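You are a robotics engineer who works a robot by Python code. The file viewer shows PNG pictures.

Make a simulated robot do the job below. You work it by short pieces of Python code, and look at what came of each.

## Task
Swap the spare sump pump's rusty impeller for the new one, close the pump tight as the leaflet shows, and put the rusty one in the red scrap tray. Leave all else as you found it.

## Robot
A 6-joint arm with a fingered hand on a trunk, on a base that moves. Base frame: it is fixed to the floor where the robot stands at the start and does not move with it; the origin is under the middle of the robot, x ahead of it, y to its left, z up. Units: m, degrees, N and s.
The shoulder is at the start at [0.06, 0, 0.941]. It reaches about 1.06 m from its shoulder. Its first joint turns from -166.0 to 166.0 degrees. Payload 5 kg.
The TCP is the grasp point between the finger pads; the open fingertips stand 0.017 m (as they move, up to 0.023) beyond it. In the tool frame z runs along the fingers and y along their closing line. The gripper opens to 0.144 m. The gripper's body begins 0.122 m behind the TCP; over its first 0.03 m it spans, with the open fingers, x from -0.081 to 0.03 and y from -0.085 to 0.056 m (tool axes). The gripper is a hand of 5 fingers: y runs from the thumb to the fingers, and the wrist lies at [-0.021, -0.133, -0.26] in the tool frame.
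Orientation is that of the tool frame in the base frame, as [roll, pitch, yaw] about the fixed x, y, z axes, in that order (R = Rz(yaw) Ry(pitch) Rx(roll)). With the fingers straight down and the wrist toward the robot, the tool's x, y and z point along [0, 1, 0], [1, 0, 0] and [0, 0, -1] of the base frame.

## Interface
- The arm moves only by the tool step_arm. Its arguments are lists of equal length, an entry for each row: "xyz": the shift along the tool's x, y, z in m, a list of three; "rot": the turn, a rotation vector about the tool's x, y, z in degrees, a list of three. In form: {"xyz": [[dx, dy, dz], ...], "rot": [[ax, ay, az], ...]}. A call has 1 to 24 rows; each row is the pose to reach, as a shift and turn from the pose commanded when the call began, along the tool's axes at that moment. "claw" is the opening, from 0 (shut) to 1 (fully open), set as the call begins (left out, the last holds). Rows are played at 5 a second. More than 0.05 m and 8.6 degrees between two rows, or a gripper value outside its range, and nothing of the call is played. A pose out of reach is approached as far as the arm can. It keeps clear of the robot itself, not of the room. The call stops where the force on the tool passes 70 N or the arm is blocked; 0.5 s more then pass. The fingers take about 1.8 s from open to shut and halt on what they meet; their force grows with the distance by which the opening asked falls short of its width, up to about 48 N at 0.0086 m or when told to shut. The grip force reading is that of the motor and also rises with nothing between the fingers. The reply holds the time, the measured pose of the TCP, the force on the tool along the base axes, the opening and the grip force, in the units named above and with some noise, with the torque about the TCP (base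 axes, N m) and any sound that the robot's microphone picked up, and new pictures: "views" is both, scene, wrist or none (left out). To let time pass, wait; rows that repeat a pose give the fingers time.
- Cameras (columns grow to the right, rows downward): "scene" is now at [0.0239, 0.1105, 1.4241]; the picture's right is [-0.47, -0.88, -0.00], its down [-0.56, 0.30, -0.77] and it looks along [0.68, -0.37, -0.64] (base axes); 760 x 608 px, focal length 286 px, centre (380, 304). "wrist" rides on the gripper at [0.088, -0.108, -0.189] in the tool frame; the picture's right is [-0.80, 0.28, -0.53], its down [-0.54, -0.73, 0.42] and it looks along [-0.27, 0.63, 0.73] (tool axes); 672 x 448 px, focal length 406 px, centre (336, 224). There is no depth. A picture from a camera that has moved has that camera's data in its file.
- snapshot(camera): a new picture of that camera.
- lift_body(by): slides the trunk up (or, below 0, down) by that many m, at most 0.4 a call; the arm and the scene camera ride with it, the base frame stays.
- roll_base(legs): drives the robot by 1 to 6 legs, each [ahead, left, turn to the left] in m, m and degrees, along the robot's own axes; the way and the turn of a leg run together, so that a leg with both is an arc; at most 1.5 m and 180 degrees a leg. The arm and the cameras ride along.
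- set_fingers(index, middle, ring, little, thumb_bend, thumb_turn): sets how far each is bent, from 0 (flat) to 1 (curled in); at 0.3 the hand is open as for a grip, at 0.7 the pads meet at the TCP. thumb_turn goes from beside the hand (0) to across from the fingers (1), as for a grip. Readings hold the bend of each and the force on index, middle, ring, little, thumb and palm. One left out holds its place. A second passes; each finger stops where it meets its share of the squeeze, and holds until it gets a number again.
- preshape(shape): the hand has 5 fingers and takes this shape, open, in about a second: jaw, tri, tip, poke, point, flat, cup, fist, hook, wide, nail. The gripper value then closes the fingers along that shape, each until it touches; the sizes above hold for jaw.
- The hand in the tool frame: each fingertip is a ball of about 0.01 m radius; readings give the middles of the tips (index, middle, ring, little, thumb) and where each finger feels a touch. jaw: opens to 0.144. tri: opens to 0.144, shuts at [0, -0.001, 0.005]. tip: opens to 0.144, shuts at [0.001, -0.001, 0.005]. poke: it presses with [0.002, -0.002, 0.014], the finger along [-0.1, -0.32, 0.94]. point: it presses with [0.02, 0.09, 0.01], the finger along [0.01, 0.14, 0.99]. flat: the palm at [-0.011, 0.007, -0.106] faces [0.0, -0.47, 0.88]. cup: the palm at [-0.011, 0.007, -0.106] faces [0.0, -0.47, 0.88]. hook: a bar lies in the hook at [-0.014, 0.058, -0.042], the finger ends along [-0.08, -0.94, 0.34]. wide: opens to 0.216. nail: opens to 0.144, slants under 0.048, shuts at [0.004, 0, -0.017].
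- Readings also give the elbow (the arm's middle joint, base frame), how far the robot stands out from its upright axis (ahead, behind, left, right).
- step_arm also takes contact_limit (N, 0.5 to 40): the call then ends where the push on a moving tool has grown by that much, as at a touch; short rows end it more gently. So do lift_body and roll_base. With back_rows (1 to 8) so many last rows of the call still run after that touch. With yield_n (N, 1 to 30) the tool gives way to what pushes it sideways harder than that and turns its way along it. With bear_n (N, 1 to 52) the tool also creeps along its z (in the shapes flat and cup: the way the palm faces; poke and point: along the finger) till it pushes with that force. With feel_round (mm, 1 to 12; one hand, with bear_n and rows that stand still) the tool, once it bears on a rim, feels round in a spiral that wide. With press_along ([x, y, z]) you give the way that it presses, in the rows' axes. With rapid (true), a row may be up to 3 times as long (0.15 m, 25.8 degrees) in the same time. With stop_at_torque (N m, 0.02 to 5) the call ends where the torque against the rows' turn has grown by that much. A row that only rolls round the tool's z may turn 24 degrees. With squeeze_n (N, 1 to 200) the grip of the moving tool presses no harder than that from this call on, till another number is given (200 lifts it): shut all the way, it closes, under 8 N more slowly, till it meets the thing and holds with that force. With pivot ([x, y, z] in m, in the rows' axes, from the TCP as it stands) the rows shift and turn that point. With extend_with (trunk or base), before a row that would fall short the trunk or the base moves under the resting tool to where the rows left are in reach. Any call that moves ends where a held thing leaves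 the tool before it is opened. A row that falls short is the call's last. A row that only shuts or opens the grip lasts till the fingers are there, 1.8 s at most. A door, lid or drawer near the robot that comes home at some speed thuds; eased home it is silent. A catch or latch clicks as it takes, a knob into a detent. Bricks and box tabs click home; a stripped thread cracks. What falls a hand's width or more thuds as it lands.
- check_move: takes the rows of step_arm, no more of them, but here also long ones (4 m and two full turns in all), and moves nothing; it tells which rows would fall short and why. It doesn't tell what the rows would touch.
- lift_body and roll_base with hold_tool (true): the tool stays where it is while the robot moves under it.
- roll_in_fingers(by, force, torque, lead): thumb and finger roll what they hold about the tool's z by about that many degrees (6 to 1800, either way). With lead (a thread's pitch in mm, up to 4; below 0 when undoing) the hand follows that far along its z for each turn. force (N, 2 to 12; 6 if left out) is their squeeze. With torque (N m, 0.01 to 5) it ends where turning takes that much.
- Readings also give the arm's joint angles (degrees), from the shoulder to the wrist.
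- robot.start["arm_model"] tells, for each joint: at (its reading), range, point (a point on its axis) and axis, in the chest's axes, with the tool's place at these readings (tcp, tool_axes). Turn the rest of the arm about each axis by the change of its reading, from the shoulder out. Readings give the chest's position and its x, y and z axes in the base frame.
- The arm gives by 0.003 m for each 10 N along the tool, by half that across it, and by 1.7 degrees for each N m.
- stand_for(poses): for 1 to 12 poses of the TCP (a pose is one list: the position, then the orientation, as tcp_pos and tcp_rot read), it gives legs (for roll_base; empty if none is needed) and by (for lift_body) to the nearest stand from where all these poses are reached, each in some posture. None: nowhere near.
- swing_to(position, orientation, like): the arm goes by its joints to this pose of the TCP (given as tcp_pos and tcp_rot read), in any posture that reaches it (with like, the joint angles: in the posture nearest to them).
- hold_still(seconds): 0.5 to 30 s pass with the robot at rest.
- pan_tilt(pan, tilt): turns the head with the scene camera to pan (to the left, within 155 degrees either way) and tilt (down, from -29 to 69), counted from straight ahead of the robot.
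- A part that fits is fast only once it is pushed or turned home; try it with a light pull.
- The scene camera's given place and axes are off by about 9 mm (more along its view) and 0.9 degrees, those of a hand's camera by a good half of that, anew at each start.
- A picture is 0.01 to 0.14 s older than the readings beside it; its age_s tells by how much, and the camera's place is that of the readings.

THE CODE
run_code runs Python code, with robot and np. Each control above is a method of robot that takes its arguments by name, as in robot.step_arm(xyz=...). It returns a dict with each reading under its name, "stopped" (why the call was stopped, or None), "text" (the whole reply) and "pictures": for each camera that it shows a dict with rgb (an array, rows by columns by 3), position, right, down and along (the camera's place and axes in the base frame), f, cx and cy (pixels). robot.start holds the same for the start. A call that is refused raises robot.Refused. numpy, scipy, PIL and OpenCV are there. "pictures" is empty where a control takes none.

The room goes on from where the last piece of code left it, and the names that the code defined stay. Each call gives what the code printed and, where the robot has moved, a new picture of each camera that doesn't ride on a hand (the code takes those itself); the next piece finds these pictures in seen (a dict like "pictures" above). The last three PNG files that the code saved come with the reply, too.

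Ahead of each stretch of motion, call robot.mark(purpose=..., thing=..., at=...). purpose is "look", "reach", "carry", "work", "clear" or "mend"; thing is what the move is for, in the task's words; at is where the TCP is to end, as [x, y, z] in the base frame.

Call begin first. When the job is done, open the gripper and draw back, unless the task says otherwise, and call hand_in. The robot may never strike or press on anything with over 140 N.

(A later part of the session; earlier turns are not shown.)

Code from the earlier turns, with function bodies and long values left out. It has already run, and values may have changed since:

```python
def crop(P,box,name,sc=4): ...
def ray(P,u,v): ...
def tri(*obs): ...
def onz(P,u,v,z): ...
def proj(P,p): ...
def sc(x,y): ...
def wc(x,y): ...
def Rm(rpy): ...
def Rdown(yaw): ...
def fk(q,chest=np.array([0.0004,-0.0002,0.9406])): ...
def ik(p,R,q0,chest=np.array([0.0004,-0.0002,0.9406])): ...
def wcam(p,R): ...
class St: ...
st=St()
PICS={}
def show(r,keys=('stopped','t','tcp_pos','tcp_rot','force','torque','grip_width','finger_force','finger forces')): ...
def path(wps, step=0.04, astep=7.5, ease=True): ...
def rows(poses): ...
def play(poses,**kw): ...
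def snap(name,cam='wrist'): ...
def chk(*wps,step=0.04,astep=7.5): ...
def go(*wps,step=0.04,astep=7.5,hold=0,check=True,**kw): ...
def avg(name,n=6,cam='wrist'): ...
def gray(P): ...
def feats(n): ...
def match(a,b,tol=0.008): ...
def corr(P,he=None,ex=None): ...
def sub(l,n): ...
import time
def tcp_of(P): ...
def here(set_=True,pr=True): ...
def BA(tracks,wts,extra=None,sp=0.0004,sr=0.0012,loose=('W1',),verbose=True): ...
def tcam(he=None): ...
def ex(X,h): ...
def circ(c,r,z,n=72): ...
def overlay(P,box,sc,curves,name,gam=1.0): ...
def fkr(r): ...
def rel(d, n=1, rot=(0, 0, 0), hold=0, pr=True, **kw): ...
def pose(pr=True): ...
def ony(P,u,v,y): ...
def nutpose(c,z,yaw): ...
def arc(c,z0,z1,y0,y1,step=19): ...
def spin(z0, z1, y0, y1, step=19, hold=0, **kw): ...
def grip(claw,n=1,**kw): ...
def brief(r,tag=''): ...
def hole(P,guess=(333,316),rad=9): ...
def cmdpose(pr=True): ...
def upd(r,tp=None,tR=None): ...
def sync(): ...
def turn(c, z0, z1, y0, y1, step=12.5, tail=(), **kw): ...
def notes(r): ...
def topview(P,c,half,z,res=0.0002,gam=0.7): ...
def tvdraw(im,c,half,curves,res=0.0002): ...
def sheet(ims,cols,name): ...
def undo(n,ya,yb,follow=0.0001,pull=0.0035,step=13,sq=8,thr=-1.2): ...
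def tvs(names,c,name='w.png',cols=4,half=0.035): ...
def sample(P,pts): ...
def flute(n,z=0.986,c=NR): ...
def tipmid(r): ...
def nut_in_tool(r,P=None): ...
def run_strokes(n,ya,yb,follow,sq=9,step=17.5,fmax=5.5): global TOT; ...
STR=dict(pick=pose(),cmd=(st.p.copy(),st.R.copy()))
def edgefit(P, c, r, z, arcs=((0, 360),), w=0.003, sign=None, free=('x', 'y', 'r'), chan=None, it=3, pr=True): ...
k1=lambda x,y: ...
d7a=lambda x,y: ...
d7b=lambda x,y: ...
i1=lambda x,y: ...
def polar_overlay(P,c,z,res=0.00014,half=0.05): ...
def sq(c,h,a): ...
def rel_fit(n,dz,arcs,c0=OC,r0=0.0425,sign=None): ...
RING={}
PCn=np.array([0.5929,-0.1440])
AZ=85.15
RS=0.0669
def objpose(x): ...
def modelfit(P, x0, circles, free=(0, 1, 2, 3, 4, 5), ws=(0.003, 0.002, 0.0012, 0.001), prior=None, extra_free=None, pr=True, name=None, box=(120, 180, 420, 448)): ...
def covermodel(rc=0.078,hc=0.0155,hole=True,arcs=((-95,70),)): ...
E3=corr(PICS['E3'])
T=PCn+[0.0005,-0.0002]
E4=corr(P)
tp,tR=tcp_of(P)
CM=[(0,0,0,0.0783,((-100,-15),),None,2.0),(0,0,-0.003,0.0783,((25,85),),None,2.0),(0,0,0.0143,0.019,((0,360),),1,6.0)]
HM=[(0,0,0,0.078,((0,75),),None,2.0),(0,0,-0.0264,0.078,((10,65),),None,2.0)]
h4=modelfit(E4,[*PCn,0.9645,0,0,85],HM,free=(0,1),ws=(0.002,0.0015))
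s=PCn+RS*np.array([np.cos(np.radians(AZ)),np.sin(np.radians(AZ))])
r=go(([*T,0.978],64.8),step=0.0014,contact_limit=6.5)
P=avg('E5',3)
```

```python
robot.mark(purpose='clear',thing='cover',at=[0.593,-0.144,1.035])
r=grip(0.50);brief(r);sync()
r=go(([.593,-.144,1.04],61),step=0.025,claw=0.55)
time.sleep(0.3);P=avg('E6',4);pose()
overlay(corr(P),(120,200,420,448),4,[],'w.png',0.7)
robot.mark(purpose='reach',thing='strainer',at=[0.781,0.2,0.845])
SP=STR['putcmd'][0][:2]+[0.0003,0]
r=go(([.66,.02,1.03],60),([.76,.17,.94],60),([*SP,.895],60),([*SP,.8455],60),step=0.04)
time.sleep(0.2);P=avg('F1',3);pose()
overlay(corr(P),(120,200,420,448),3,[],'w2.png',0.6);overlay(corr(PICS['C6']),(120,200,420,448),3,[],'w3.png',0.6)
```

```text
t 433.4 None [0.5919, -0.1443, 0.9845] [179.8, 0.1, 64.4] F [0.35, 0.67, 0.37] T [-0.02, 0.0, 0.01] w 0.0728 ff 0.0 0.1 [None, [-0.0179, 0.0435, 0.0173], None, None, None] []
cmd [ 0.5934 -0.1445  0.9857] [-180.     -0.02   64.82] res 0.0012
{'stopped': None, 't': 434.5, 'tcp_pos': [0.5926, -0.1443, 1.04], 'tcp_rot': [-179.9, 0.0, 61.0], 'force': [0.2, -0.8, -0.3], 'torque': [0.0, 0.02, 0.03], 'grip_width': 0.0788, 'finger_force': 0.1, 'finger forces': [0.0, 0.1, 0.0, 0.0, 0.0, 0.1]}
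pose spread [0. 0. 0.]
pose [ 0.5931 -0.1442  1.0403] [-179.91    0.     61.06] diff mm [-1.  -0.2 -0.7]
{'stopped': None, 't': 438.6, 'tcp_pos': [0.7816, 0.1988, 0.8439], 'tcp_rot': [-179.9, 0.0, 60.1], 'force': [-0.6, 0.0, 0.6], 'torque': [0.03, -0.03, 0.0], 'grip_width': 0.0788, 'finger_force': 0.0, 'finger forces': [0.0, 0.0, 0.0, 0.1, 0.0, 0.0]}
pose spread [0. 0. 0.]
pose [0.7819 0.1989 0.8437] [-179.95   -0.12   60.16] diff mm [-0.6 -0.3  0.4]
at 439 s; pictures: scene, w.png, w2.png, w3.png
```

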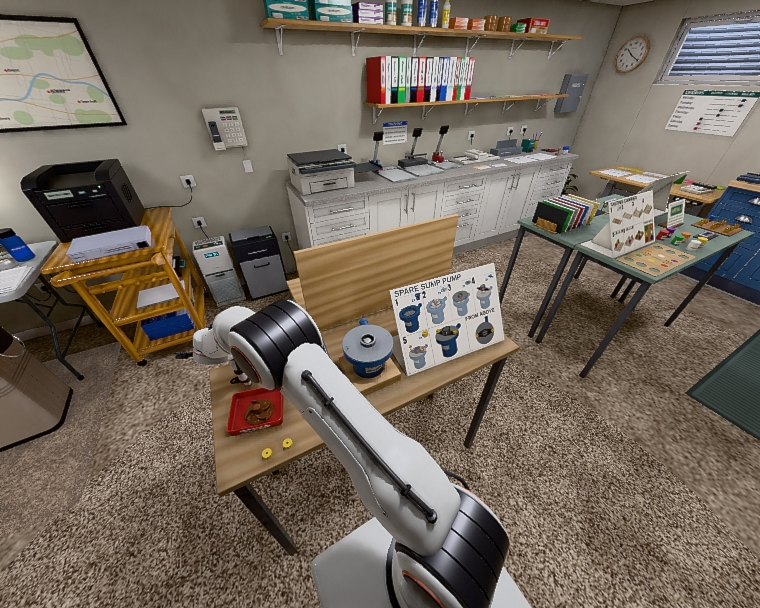

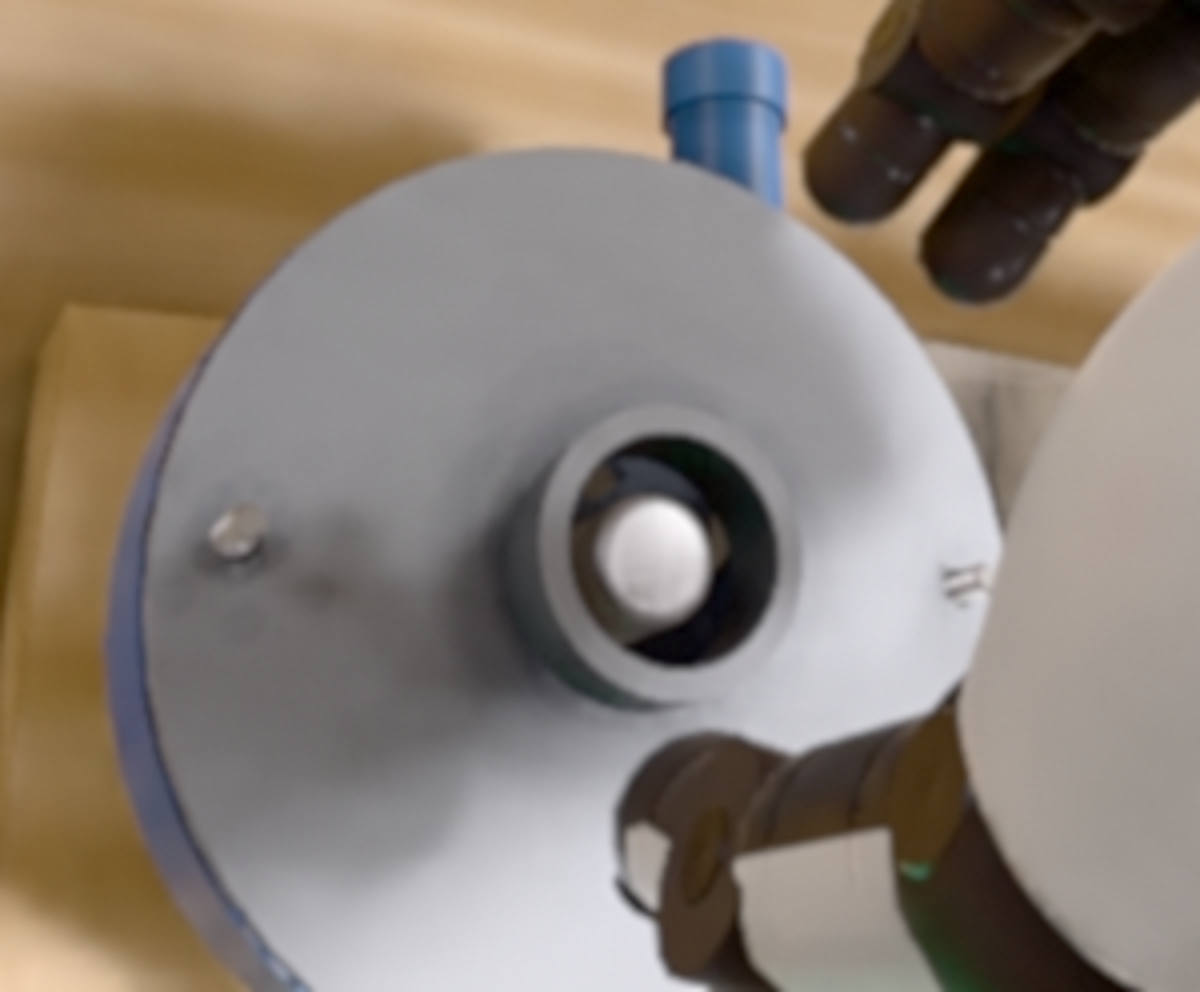

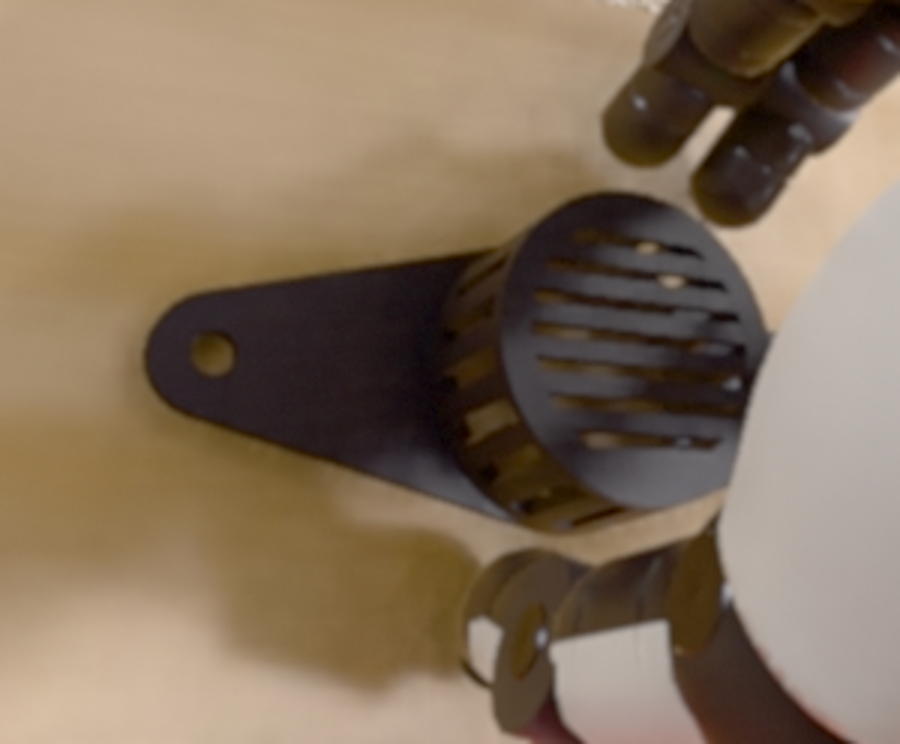

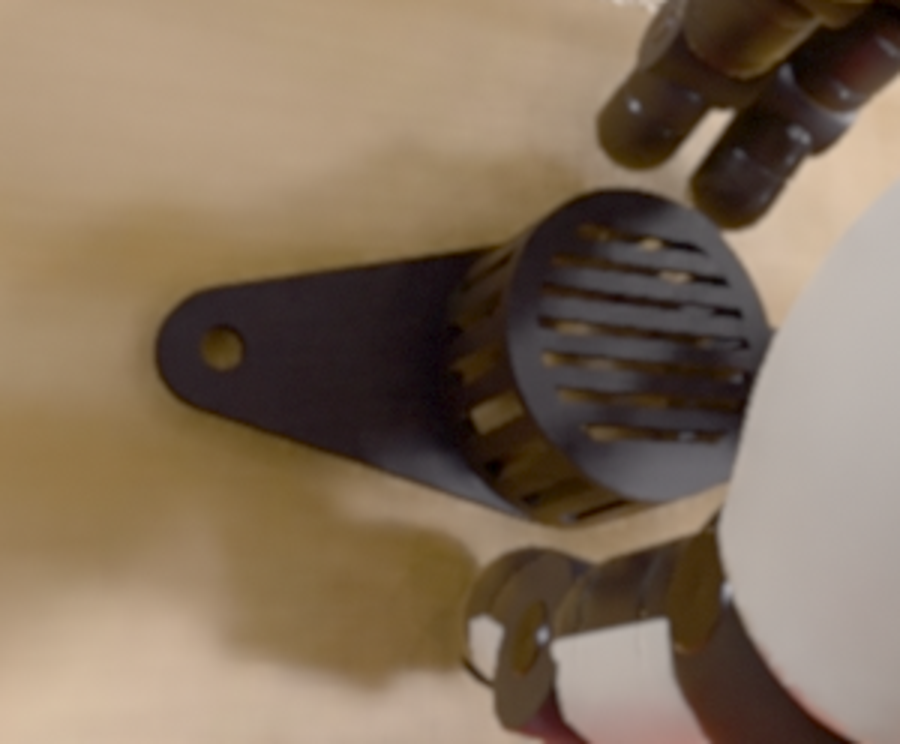

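```python
ims=[]
for n in ('D1','E6'):
    P=corr(PICS[n]);x=modelfit(P,[*PCn,0.9685,0,0,85],[(0,0,0,0.0783,((-130,-15),),None,2.0),(0,0,0.0143,0.019,((0,360),),1,6.0)],free=(0,1,2))
    h=edgefit(P,x[:2],0.078,x[2]-0.03,arcs=((95,150),),w=0.004,free=('z',));print(n,'cover top above flange bottom',x[2]-h['z'])
    s=x[:2]+RS*np.array([np.cos(np.radians(AZ)),np.sin(np.radians(AZ))])
    ims.append(topview(P,s+[-0.01,0],0.03,x[2],res=0.0001,gam=0.8))
    ims.append(topview(P,2*x[:2]-s,0.03,x[2],res=0.0001,gam=1.2))
sheet(ims,2,'w.png')
```

```text
fit [ 0.5928 -0.142   0.9704] [ 0.  0. 85.] med 0.063
{'x': 0.5928, 'y': -0.142, 'r': 0.078, 'z': 0.943} med 0.22
D1 cover top above flange bottom 0.027424921429129334
fit [ 0.5934 -0.1439  0.972 ] [ 0.  0. 85.] med 0.111
{'x': 0.5934, 'y': -0.1439, 'r': 0.078, 'z': 0.9407} med 0.19
E6 cover top above flange bottom 0.031261588595487444
at 439 s; pictures: w.png
```

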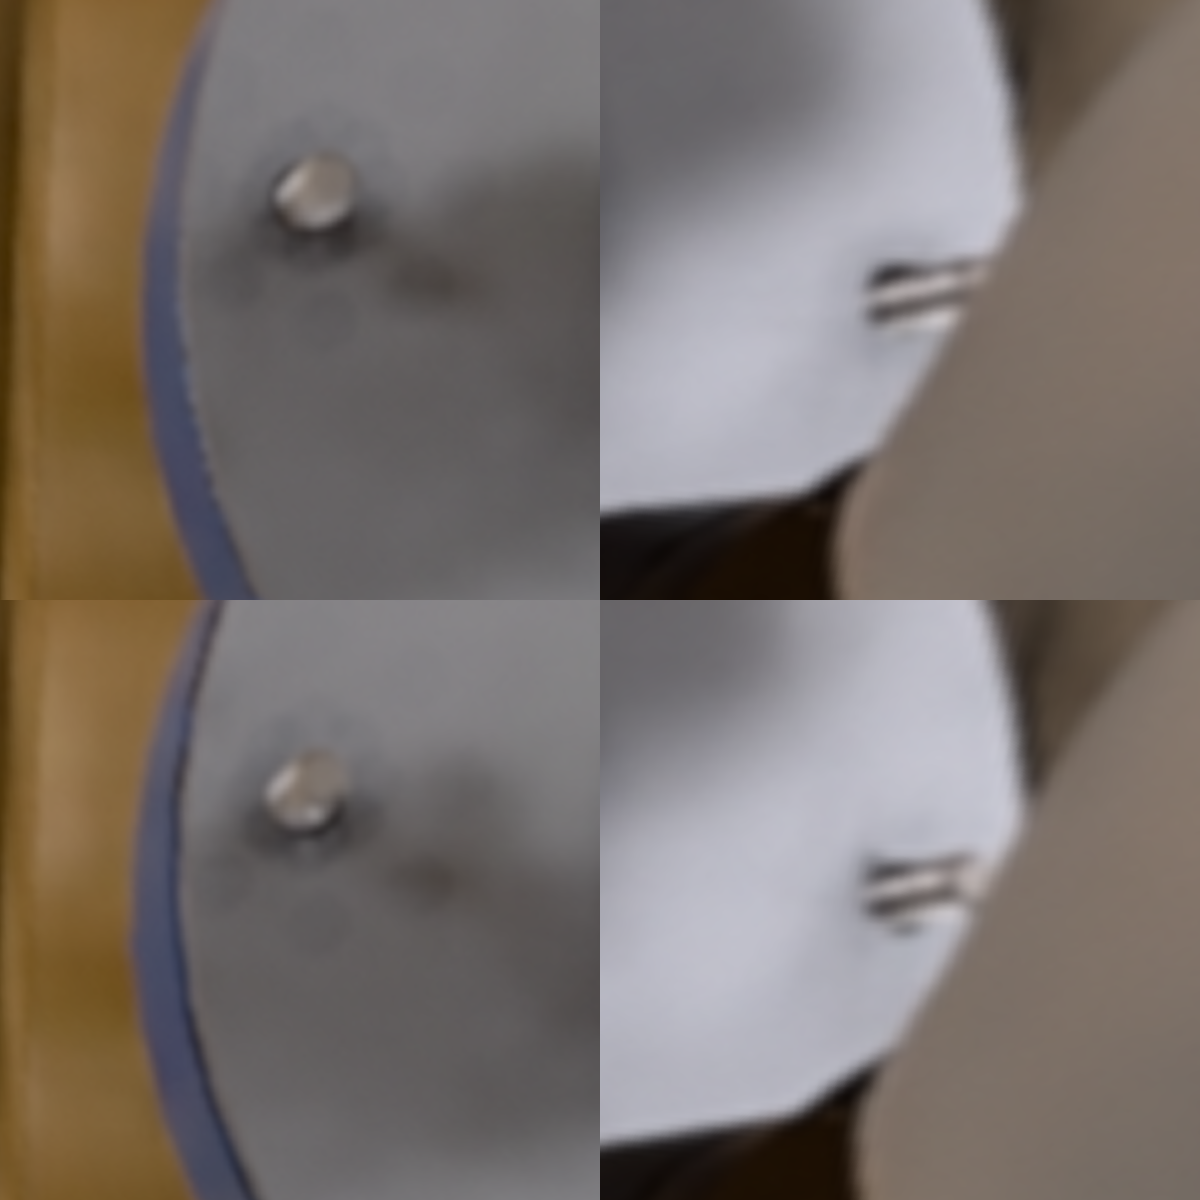

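```python
r=grip(0,1,squeeze_n=12);brief(r)
robot.mark(purpose='carry',thing='strainer',at=[0.593,-0.1445,0.993])
r=go(([*SP,.875],60),([.76,.17,.95],60),([.68,.04,1.04],60),([.61,-.11,1.045],60),([*PCn,1.03],60),([*PCn,1.013],60),step=0.04,hold=1);brief(r)
time.sleep(0.3);P=avg('F2',4);pose();tp,tR=tcp_of(P);F2=corr(P)
SM=[(RS,0,0,0.0043,((0,360),),1*-1,12.0),(0,0,0.027,0.029,((-75,-25),),None,4.0)]
overlay(F2,(120,200,420,448),4,[([[*s,.979]],'red')],'w.png',0.5);overlay(corr(PICS['C3']),(120,200,420,448),4,[],'w2.png',0.5)
```

```text
t 440.3 None [0.7817, 0.1989, 0.8441] [-179.9, 0.0, 60.1] F [0.11, -0.11, 0.21] T [0.02, -0.04, -0.02] w 0.0496 ff 4.9 8.8 [[0.0109, 0.0258, 0.0056], [-0.0089, 0.0239, 0.0052], None, None, [0.0017, -0.0298, 0.0041]] []
{'stopped': None, 't': 444.8, 'tcp_pos': [0.5927, -0.1437, 1.0126], 'tcp_rot': [-179.9, 0.0, 60.1], 'force': [0.1, 0.0, 0.1], 'torque': [0.01, -0.02, -0.01], 'grip_width': 0.0475, 'finger_force': 11.8, 'finger forces': [6.7, 4.8, 0.0, 0.0, 11.5, 0.0]}
 t 444.8 None [0.5927, -0.1437, 1.0126] [-179.9, 0.0, 60.1] F [0.1, 0.0, 0.1] T [0.01, -0.02, -0.01] w 0.0475 ff 6.7 11.5 [[0.0113, 0.0262, 0.0064], [-0.0105, 0.0242, 0.0047], None, None, [0.0022, -0.029, 0.0043]] []
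pose spread [0. 0. 0.]
pose [ 0.5931 -0.1439  1.0121] [-179.91   -0.09   60.17] diff mm [-0.7  0.3  1. ]
at 445 s; pictures: scene, w.png, w2.png
```

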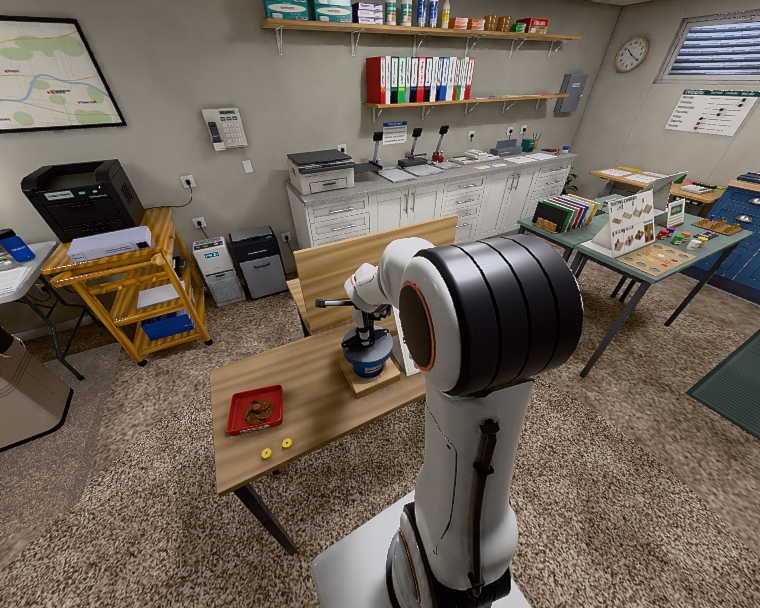

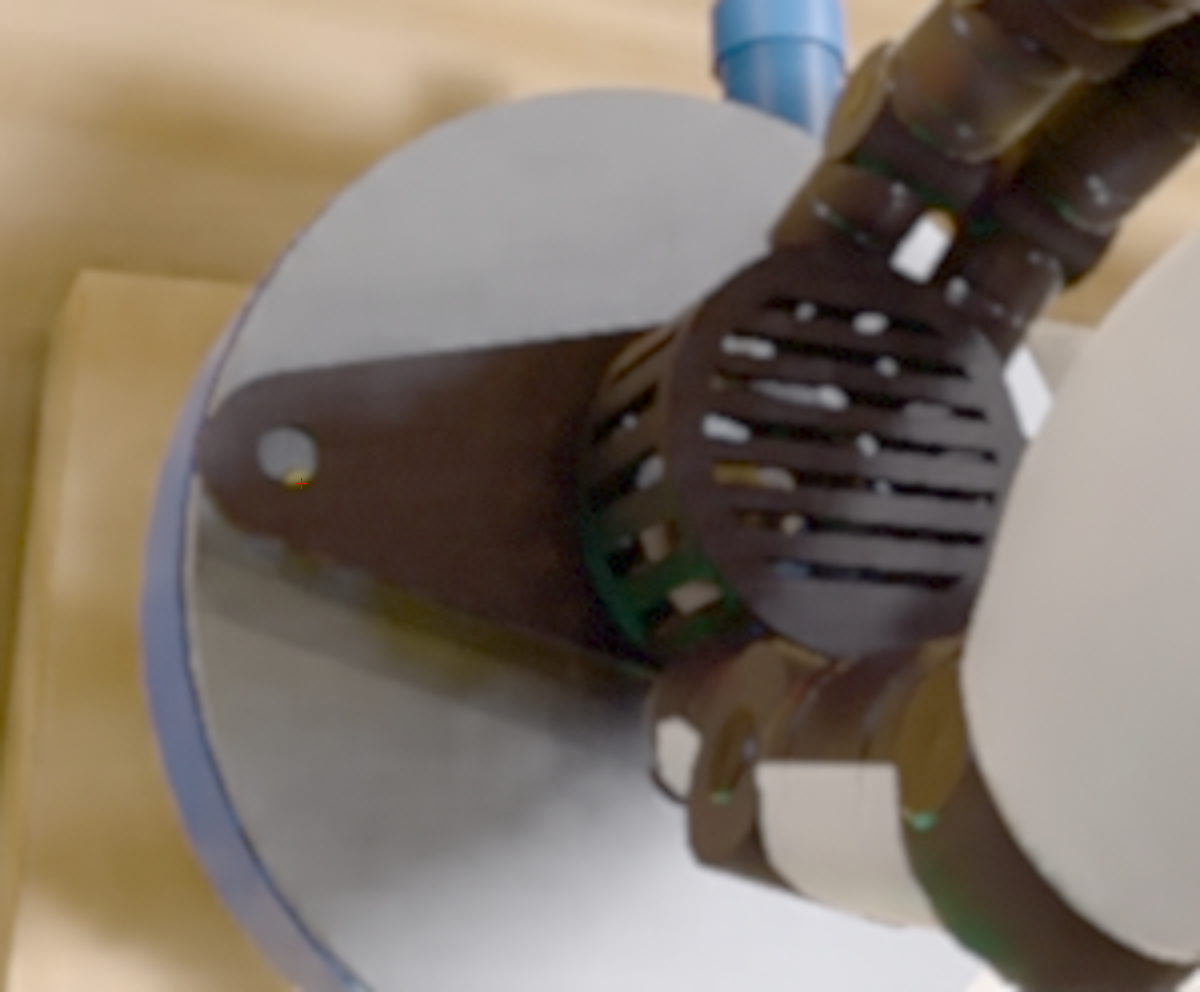

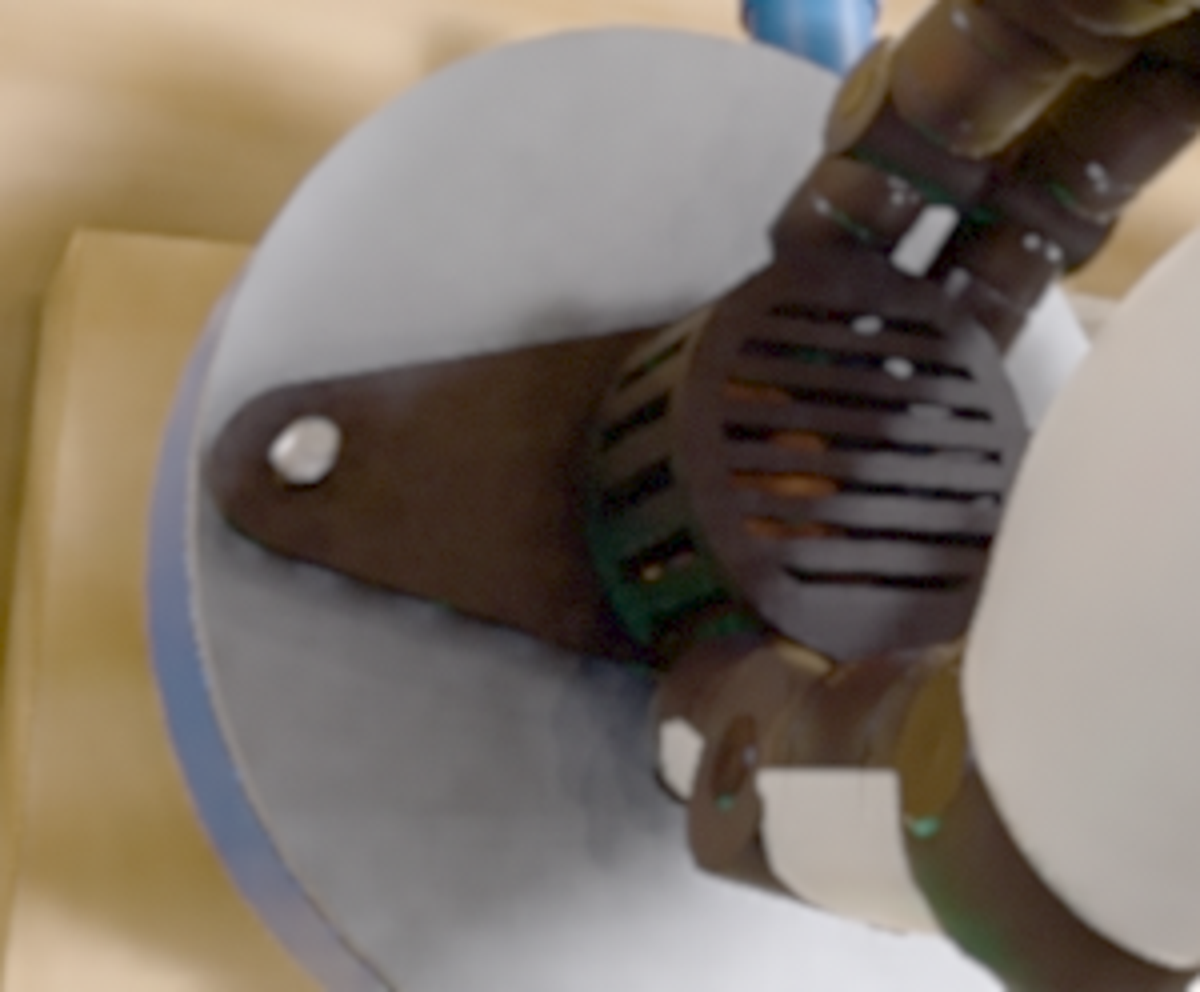

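```python
def strainer_err(n,hp):
    P=corr(PICS[n]);tp,tR=tcp_of(PICS[n])
    cv=modelfit(P,[*PCn,0.9705,0,0,85],[(0,0,0,0.0783,((-100,-15),),None,2.0),(0,0,-0.003,0.0783,((25,85),),None,2.0)],free=(0,1),pr=False)
    hz=tp[2]-0.0215
    h=onz(P,*hp,hz)
    if n!='C3': e=edgefit(P,h,0.0043,hz,w=0.002,sign=-1,pr=False);h=np.array([e['x'],e['y']])
    c=edgefit(P,tp[:2],0.029,tp[2]+0.0065,arcs=((-75,-52),(-5,25)),w=0.002,sign=1,free=('x','y'),pr=False)
    print(n,'tcp',tp,'cover',cv[:2],'hole',h[:2],'cage',round(c['x'],4),round(c['y'],4),'hole-cover',(h[:2]-cv[:2])*1000,'cage-cover',(np.array([c['x'],c['y']])-cv[:2])*1000)
    return h[:2],cv[:2],np.array([c['x'],c['y']])
strainer_err('C3',(120+299/4,200+457/4));strainer_err('F2',(120+288/4,200+454/4))
print('stud-centre',(s-PCn)*1000)
overlay(F2,(175,298,210,333),20,[(circ(s,.0022,.979),'red')],'w.png',0.5)
```

```text
C3 tcp [ 0.592  -0.1487  0.9925] cover [ 0.5927 -0.1444] hole [ 0.5984 -0.0786] cage 0.5953 -0.1459 hole-cover [ 5.7118 65.8199] cage-cover [ 2.5965 -1.4826]
F2 tcp [ 0.5934 -0.144   1.0116] cover [ 0.5926 -0.1437] hole [ 0.5997 -0.0724] cage 0.5953 -0.1448 hole-cover [ 7.0894 71.3086] cage-cover [ 2.6792 -1.0996]
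stud-centre [ 6.1108 66.7389]
at 445 s; pictures: w.png
```

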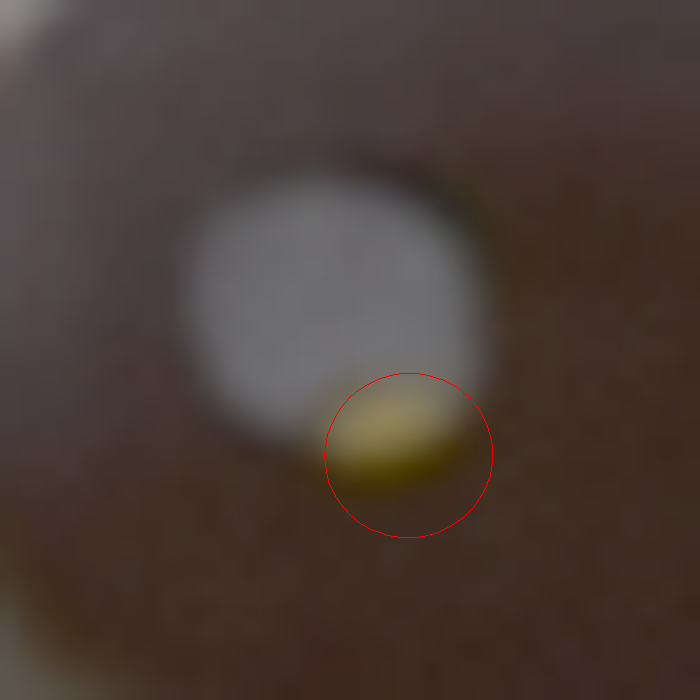

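```python
T5=corr(PICS['T5']);a_,b_=onz(T5,133/2,284/2,0.824),onz(T5,521/2,211/2,0.824);print('spacing',np.linalg.norm(a_-b_),'az',np.degrees(np.arctan2(*(a_-b_)[[1,0]])))
F1=corr(PICS['F1']);tp1,_=tcp_of(PICS['F1'])
for dz in (0.005,0.0065,0.008):
    c1=edgefit(F1,tp1[:2]+[0,0.003],0.029,tp1[2]+dz,arcs=((-60,45),(170,215)),w=0.0025,sign=None,free=('x','y','r'),pr=False);print(dz,'F1 cage-tcp',(np.array([c1['x'],c1['y']])-tp1[:2])*1000,c1['r'])
e=edgefit(F1,onz(F1,191,317.7,tp1[2]-0.0215),0.0043,tp1[2]-0.0215,w=0.002,sign=-1);print('F1 hole-tcp',(np.array([e['x'],e['y']])-tp1[:2])*1000)
tp,_=tcp_of(PICS['F2'])
overlay(F2,(250,240,400,390),7,[(circ(tp[:2]+[0.0003,0.0035],.029,tp[2]+0.0065),'red')],'w.png',0.45)
overlay(F1,(250,240,400,390),7,[(circ((c1['x'],c1['y']),c1['r'],c1['z']),'red')],'w2.png',0.6)
```

```text
spacing 0.13355944562523417 az 85.04130887585116
0.005 F1 cage-tcp [-0.6615  2.4479] 0.029102653163056078
0.0065 F1 cage-tcp [-1.0781  3.4752] 0.028873643015889763
0.008 F1 cage-tcp [-1.4763  4.5007] 0.028629563814021045
{'x': 0.7863, 'y': 0.2712, 'r': 0.0033, 'z': 0.822} med 0.09
F1 hole-tcp [ 4.0888 72.1255]
at 445 s; pictures: w.png, w2.png
```

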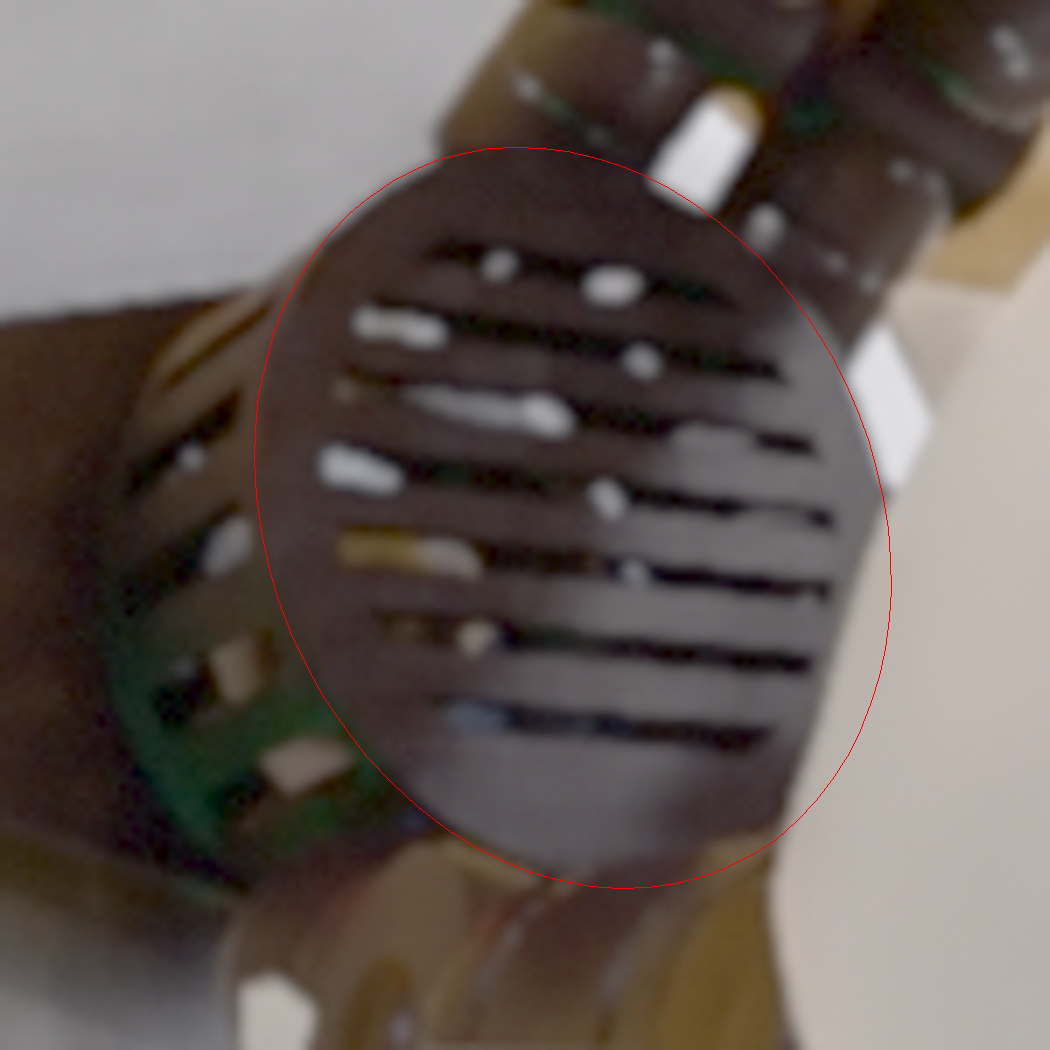

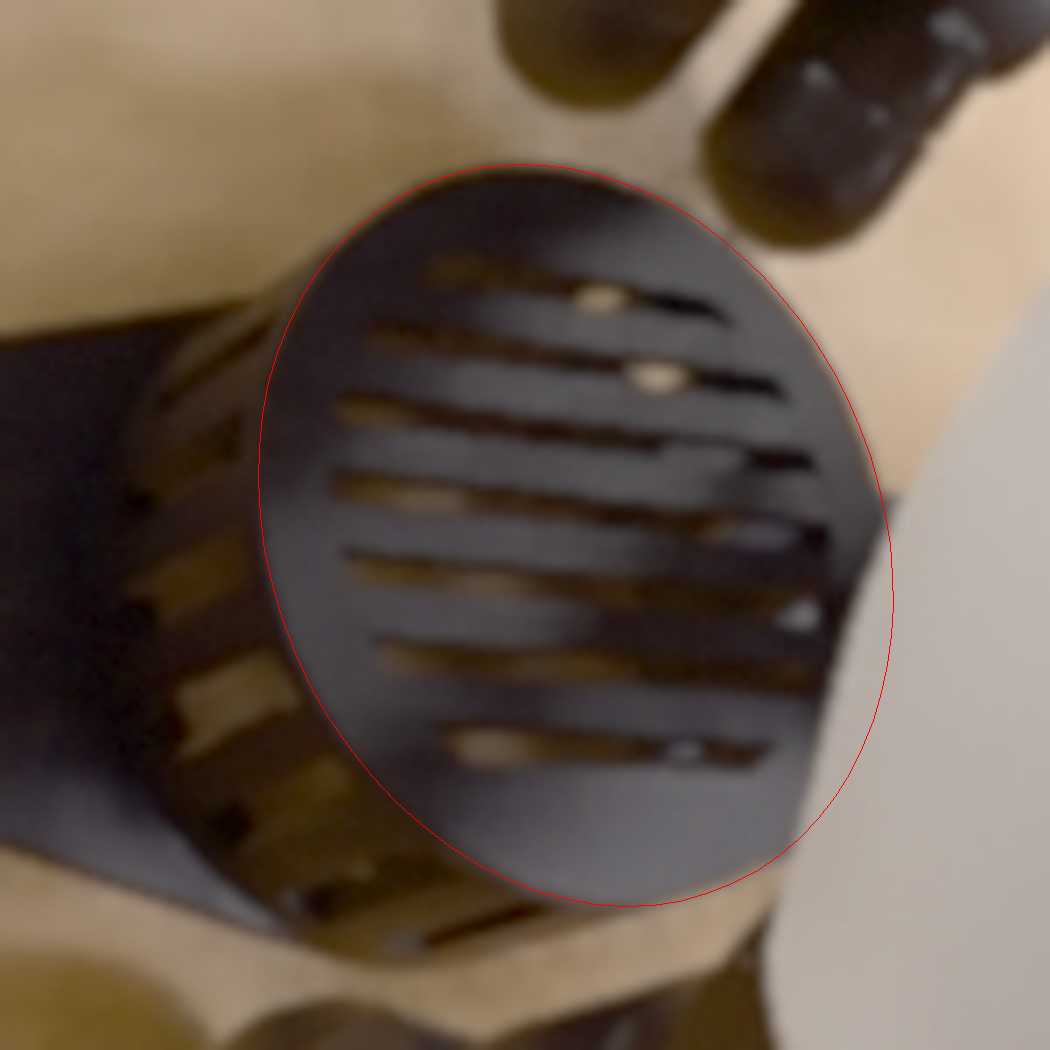

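```python
T=PCn+[-0.0002,-0.0046]
r=go(([*T,1.012],60.5),([*T,1.0055],60.5),step=0.0025,contact_limit=2.5)
time.sleep(0.3);P=avg('F3',5);pose();F3=corr(P);tp,_=tcp_of(P)
h,cv,c=strainer_err('F3',(120+288/4,200+454/4))
s3=cv+RS*np.array([np.cos(np.radians(AZ)),np.sin(np.radians(AZ))])+[0.0003,0.0003]
overlay(F3,(175,298,210,333),20,[(circ(s3,.0022,.979),'red'),(circ(h,.0022,.979),'lime')],'w.png',0.5)
```

```text
{'stopped': None, 't': 446.2, 'tcp_pos': [0.5937, -0.1501, 1.0061], 'tcp_rot': [-179.8, -0.1, 60.6], 'force': [0.1, -0.2, 0.2], 'torque': [0.0, 0.0, 0.0], 'grip_width': 0.0476, 'finger_force': 12.3, 'finger forces': [6.5, 4.9, 0.0, 0.1, 11.5, 0.0]}
pose spread [0. 0. 0.]
pose [ 0.5936 -0.15    1.0057] [-179.8    -0.11   60.6 ] diff mm [ 0.1 -0.2  0.7]
F3 tcp [ 0.5936 -0.1499  1.0054] cover [ 0.5932 -0.1446] hole [ 0.5996 -0.0779] cage 0.5951 -0.1492 hole-cover [ 6.3908 66.6896] cage-cover [ 1.8973 -4.5464]
at 446 s; pictures: scene, w.png
```

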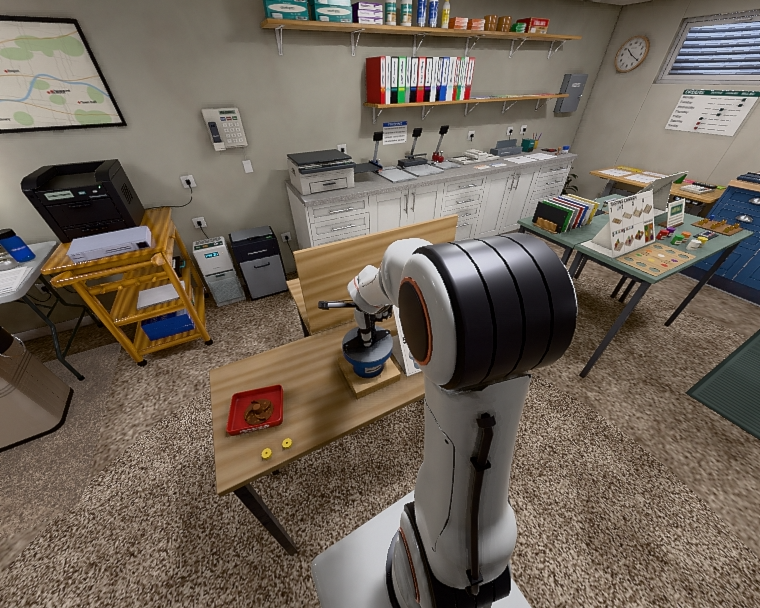

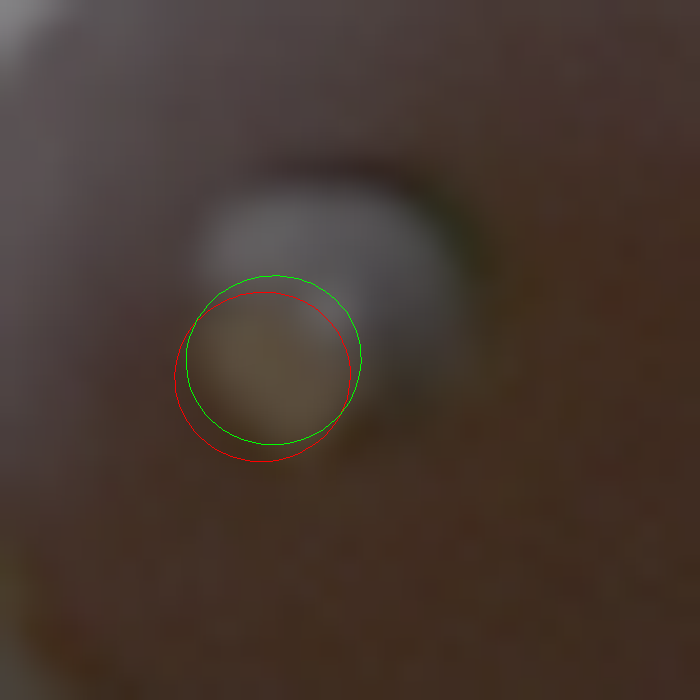

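```python
robot.mark(purpose='work',thing='strainer',at=[0.5925,-0.1483,0.992])
T=T+[-0.0004,0.0003]
r=go(([*T,1.004],60.5),([*T,0.986],60.5),step=0.0014,contact_limit=3.5);brief(r)
P=avg('F4',3);pose()
overlay(corr(P),(120,200,420,448),4,[],'w.png',0.5)
```

```text
{'stopped': "stopped in row 14: the force on the tool changed by as much as was asked; the commanded pose now lies on the row's line, as far along as the tool got", 't': 449.4, 'tcp_pos': [0.5922, -0.1473, 0.9921], 'tcp_rot': [-180.0, -0.1, 60.5], 'force': [0.6, -1.1, 0.3], 'torque': [0.01, -0.04, -0.03], 'grip_width': 0.0486, 'finger_force': 12.6, 'finger forces': [7.0, 5.4, 0.0, 0.1, 11.1, 0.1]}
 t 449.4 stopped in row 14: the force on the tool changed by as much as was asked; the commanded pose now lies on the row's line, as far along as the tool got [0.5922, -0.1473, 0.9921] [-180.0, -0.1, 60.5] F [0.6, -1.1, 0.3] T [0.01, -0.04, -0.03] w 0.0486 ff 7.0 11.1 [[0.011, 0.0257, 0.0058], [-0.011, 0.0239, 0.0046], None, None, [0.0011, -0.0286, 0.0037]] []
pose spread [0. 0. 0.]
pose [ 0.5924 -0.1474  0.9912] [-179.98   -0.13   60.58] diff mm [-0.3  0.2  1.9]
at 449 s; pictures: scene, w.png
```

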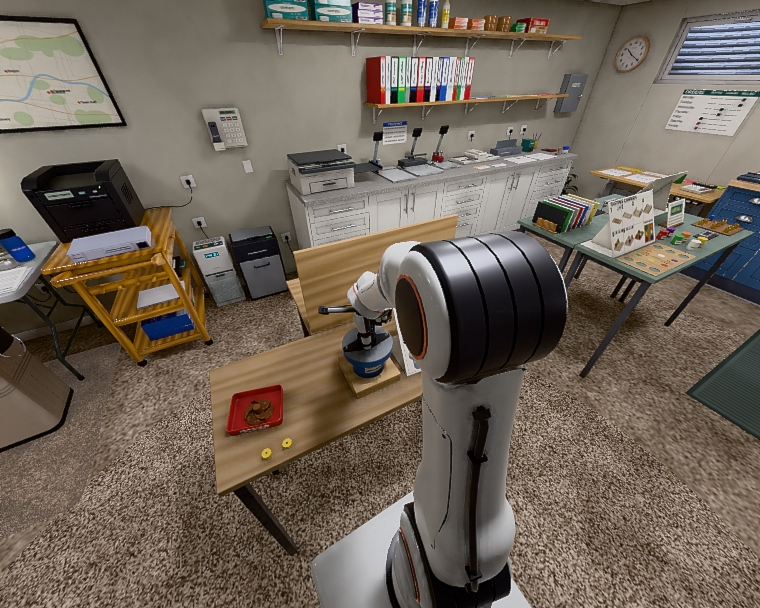

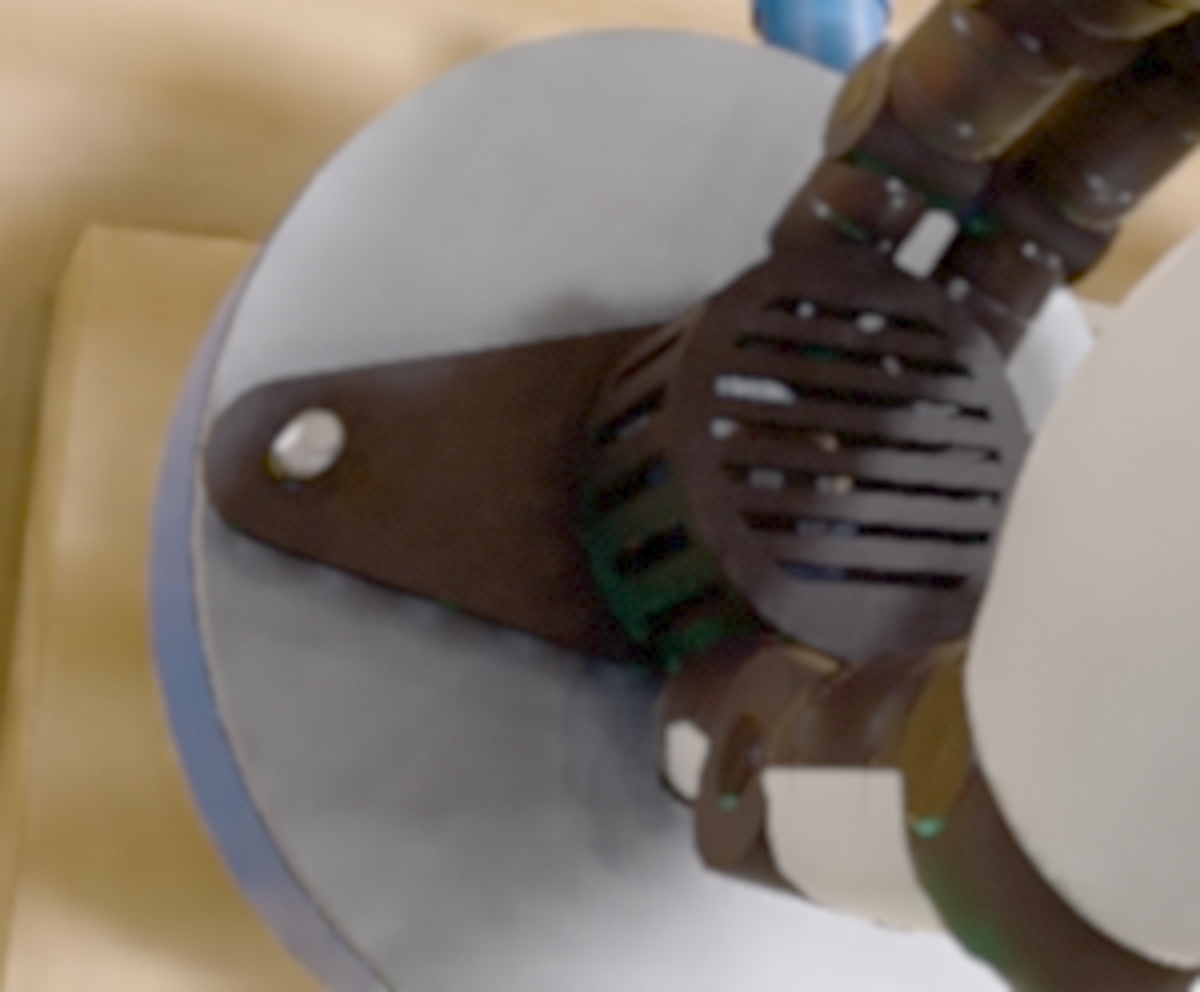

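```python
robot.mark(purpose='clear',thing='strainer',at=[0.592,-0.146,1.04])
r=grip(0.54);sync()
r=go(([.5925,-.146,1.042],60),step=0.025)
robot.mark(purpose='reach',thing='left thumb nut',at=[0.4815,0.2215,0.837])
r=robot.preshape(shape='tip');upd(r,st.p,st.R)
P=avg('F5',4);pose()
overlay(corr(P),(120,200,420,448),4,[],'w.png',0.6)
N2=np.array([0.4815,0.2218])
r=go(([.56,-.03,1.04],36),([.50,.16,.95],-6),([*N2,.88],-20),([*N2,.853],-20),step=0.04,astep=8,claw=0.255)
time.sleep(0.3);P=avg('M1',3);pp,_=pose();tp,_=tcp_of(P)
h=hole(P,proj(corr(P),[*N2,.834]).round());c=onz(corr(P),*h,0.834);print(h,c,c[:2]-tp[:2])
overlay(corr(P),(240,220,420,400),5,[([c],'red')],'w2.png',0.7)
```

```text
cmd [ 0.5925 -0.1482  0.9911] [179.98   0.    60.49] res 0.0011
{'stopped': None, 't': 452.1, 'tcp_pos': [0.5924, -0.1446, 1.0424], 'tcp_rot': [-179.9, 0.0, 60.2], 'force': [0.1, 0.3, 0.0], 'torque': [-0.02, -0.02, -0.01], 'grip_width': 0.0776, 'finger_force': 0.0, 'finger forces': [0.0, 0.1, 0.0, 0.0, 0.1, 0.0]}
pose spread [0. 0. 0.]
pose [ 0.5922 -0.1456  1.0412] [-179.82   -0.11   60.21] diff mm [-1.8 -1.7  1. ]
{'stopped': None, 't': 457.3, 'tcp_pos': [0.483, 0.2202, 0.8532], 'tcp_rot': [179.5, -0.2, -20.2], 'force': [-0.6, -0.2, -0.3], 'torque': [0.0, -0.04, 0.03], 'grip_width': 0.0348, 'finger_force': 0.0, 'finger forces': [0.1, 0.0, 0.0, 0.0, 0.0, 0.0]}
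pose spread [0. 0. 0.]
pose [0.4823 0.2205 0.8527] [179.56  -0.22 -20.1 ] diff mm [ 1.4 -0.7  1. ]
[318.2478 327.5244] [0.481  0.2234 0.834 ] [-0.0007  0.0025]
at 457 s; pictures: scene, w.png, w2.png
```

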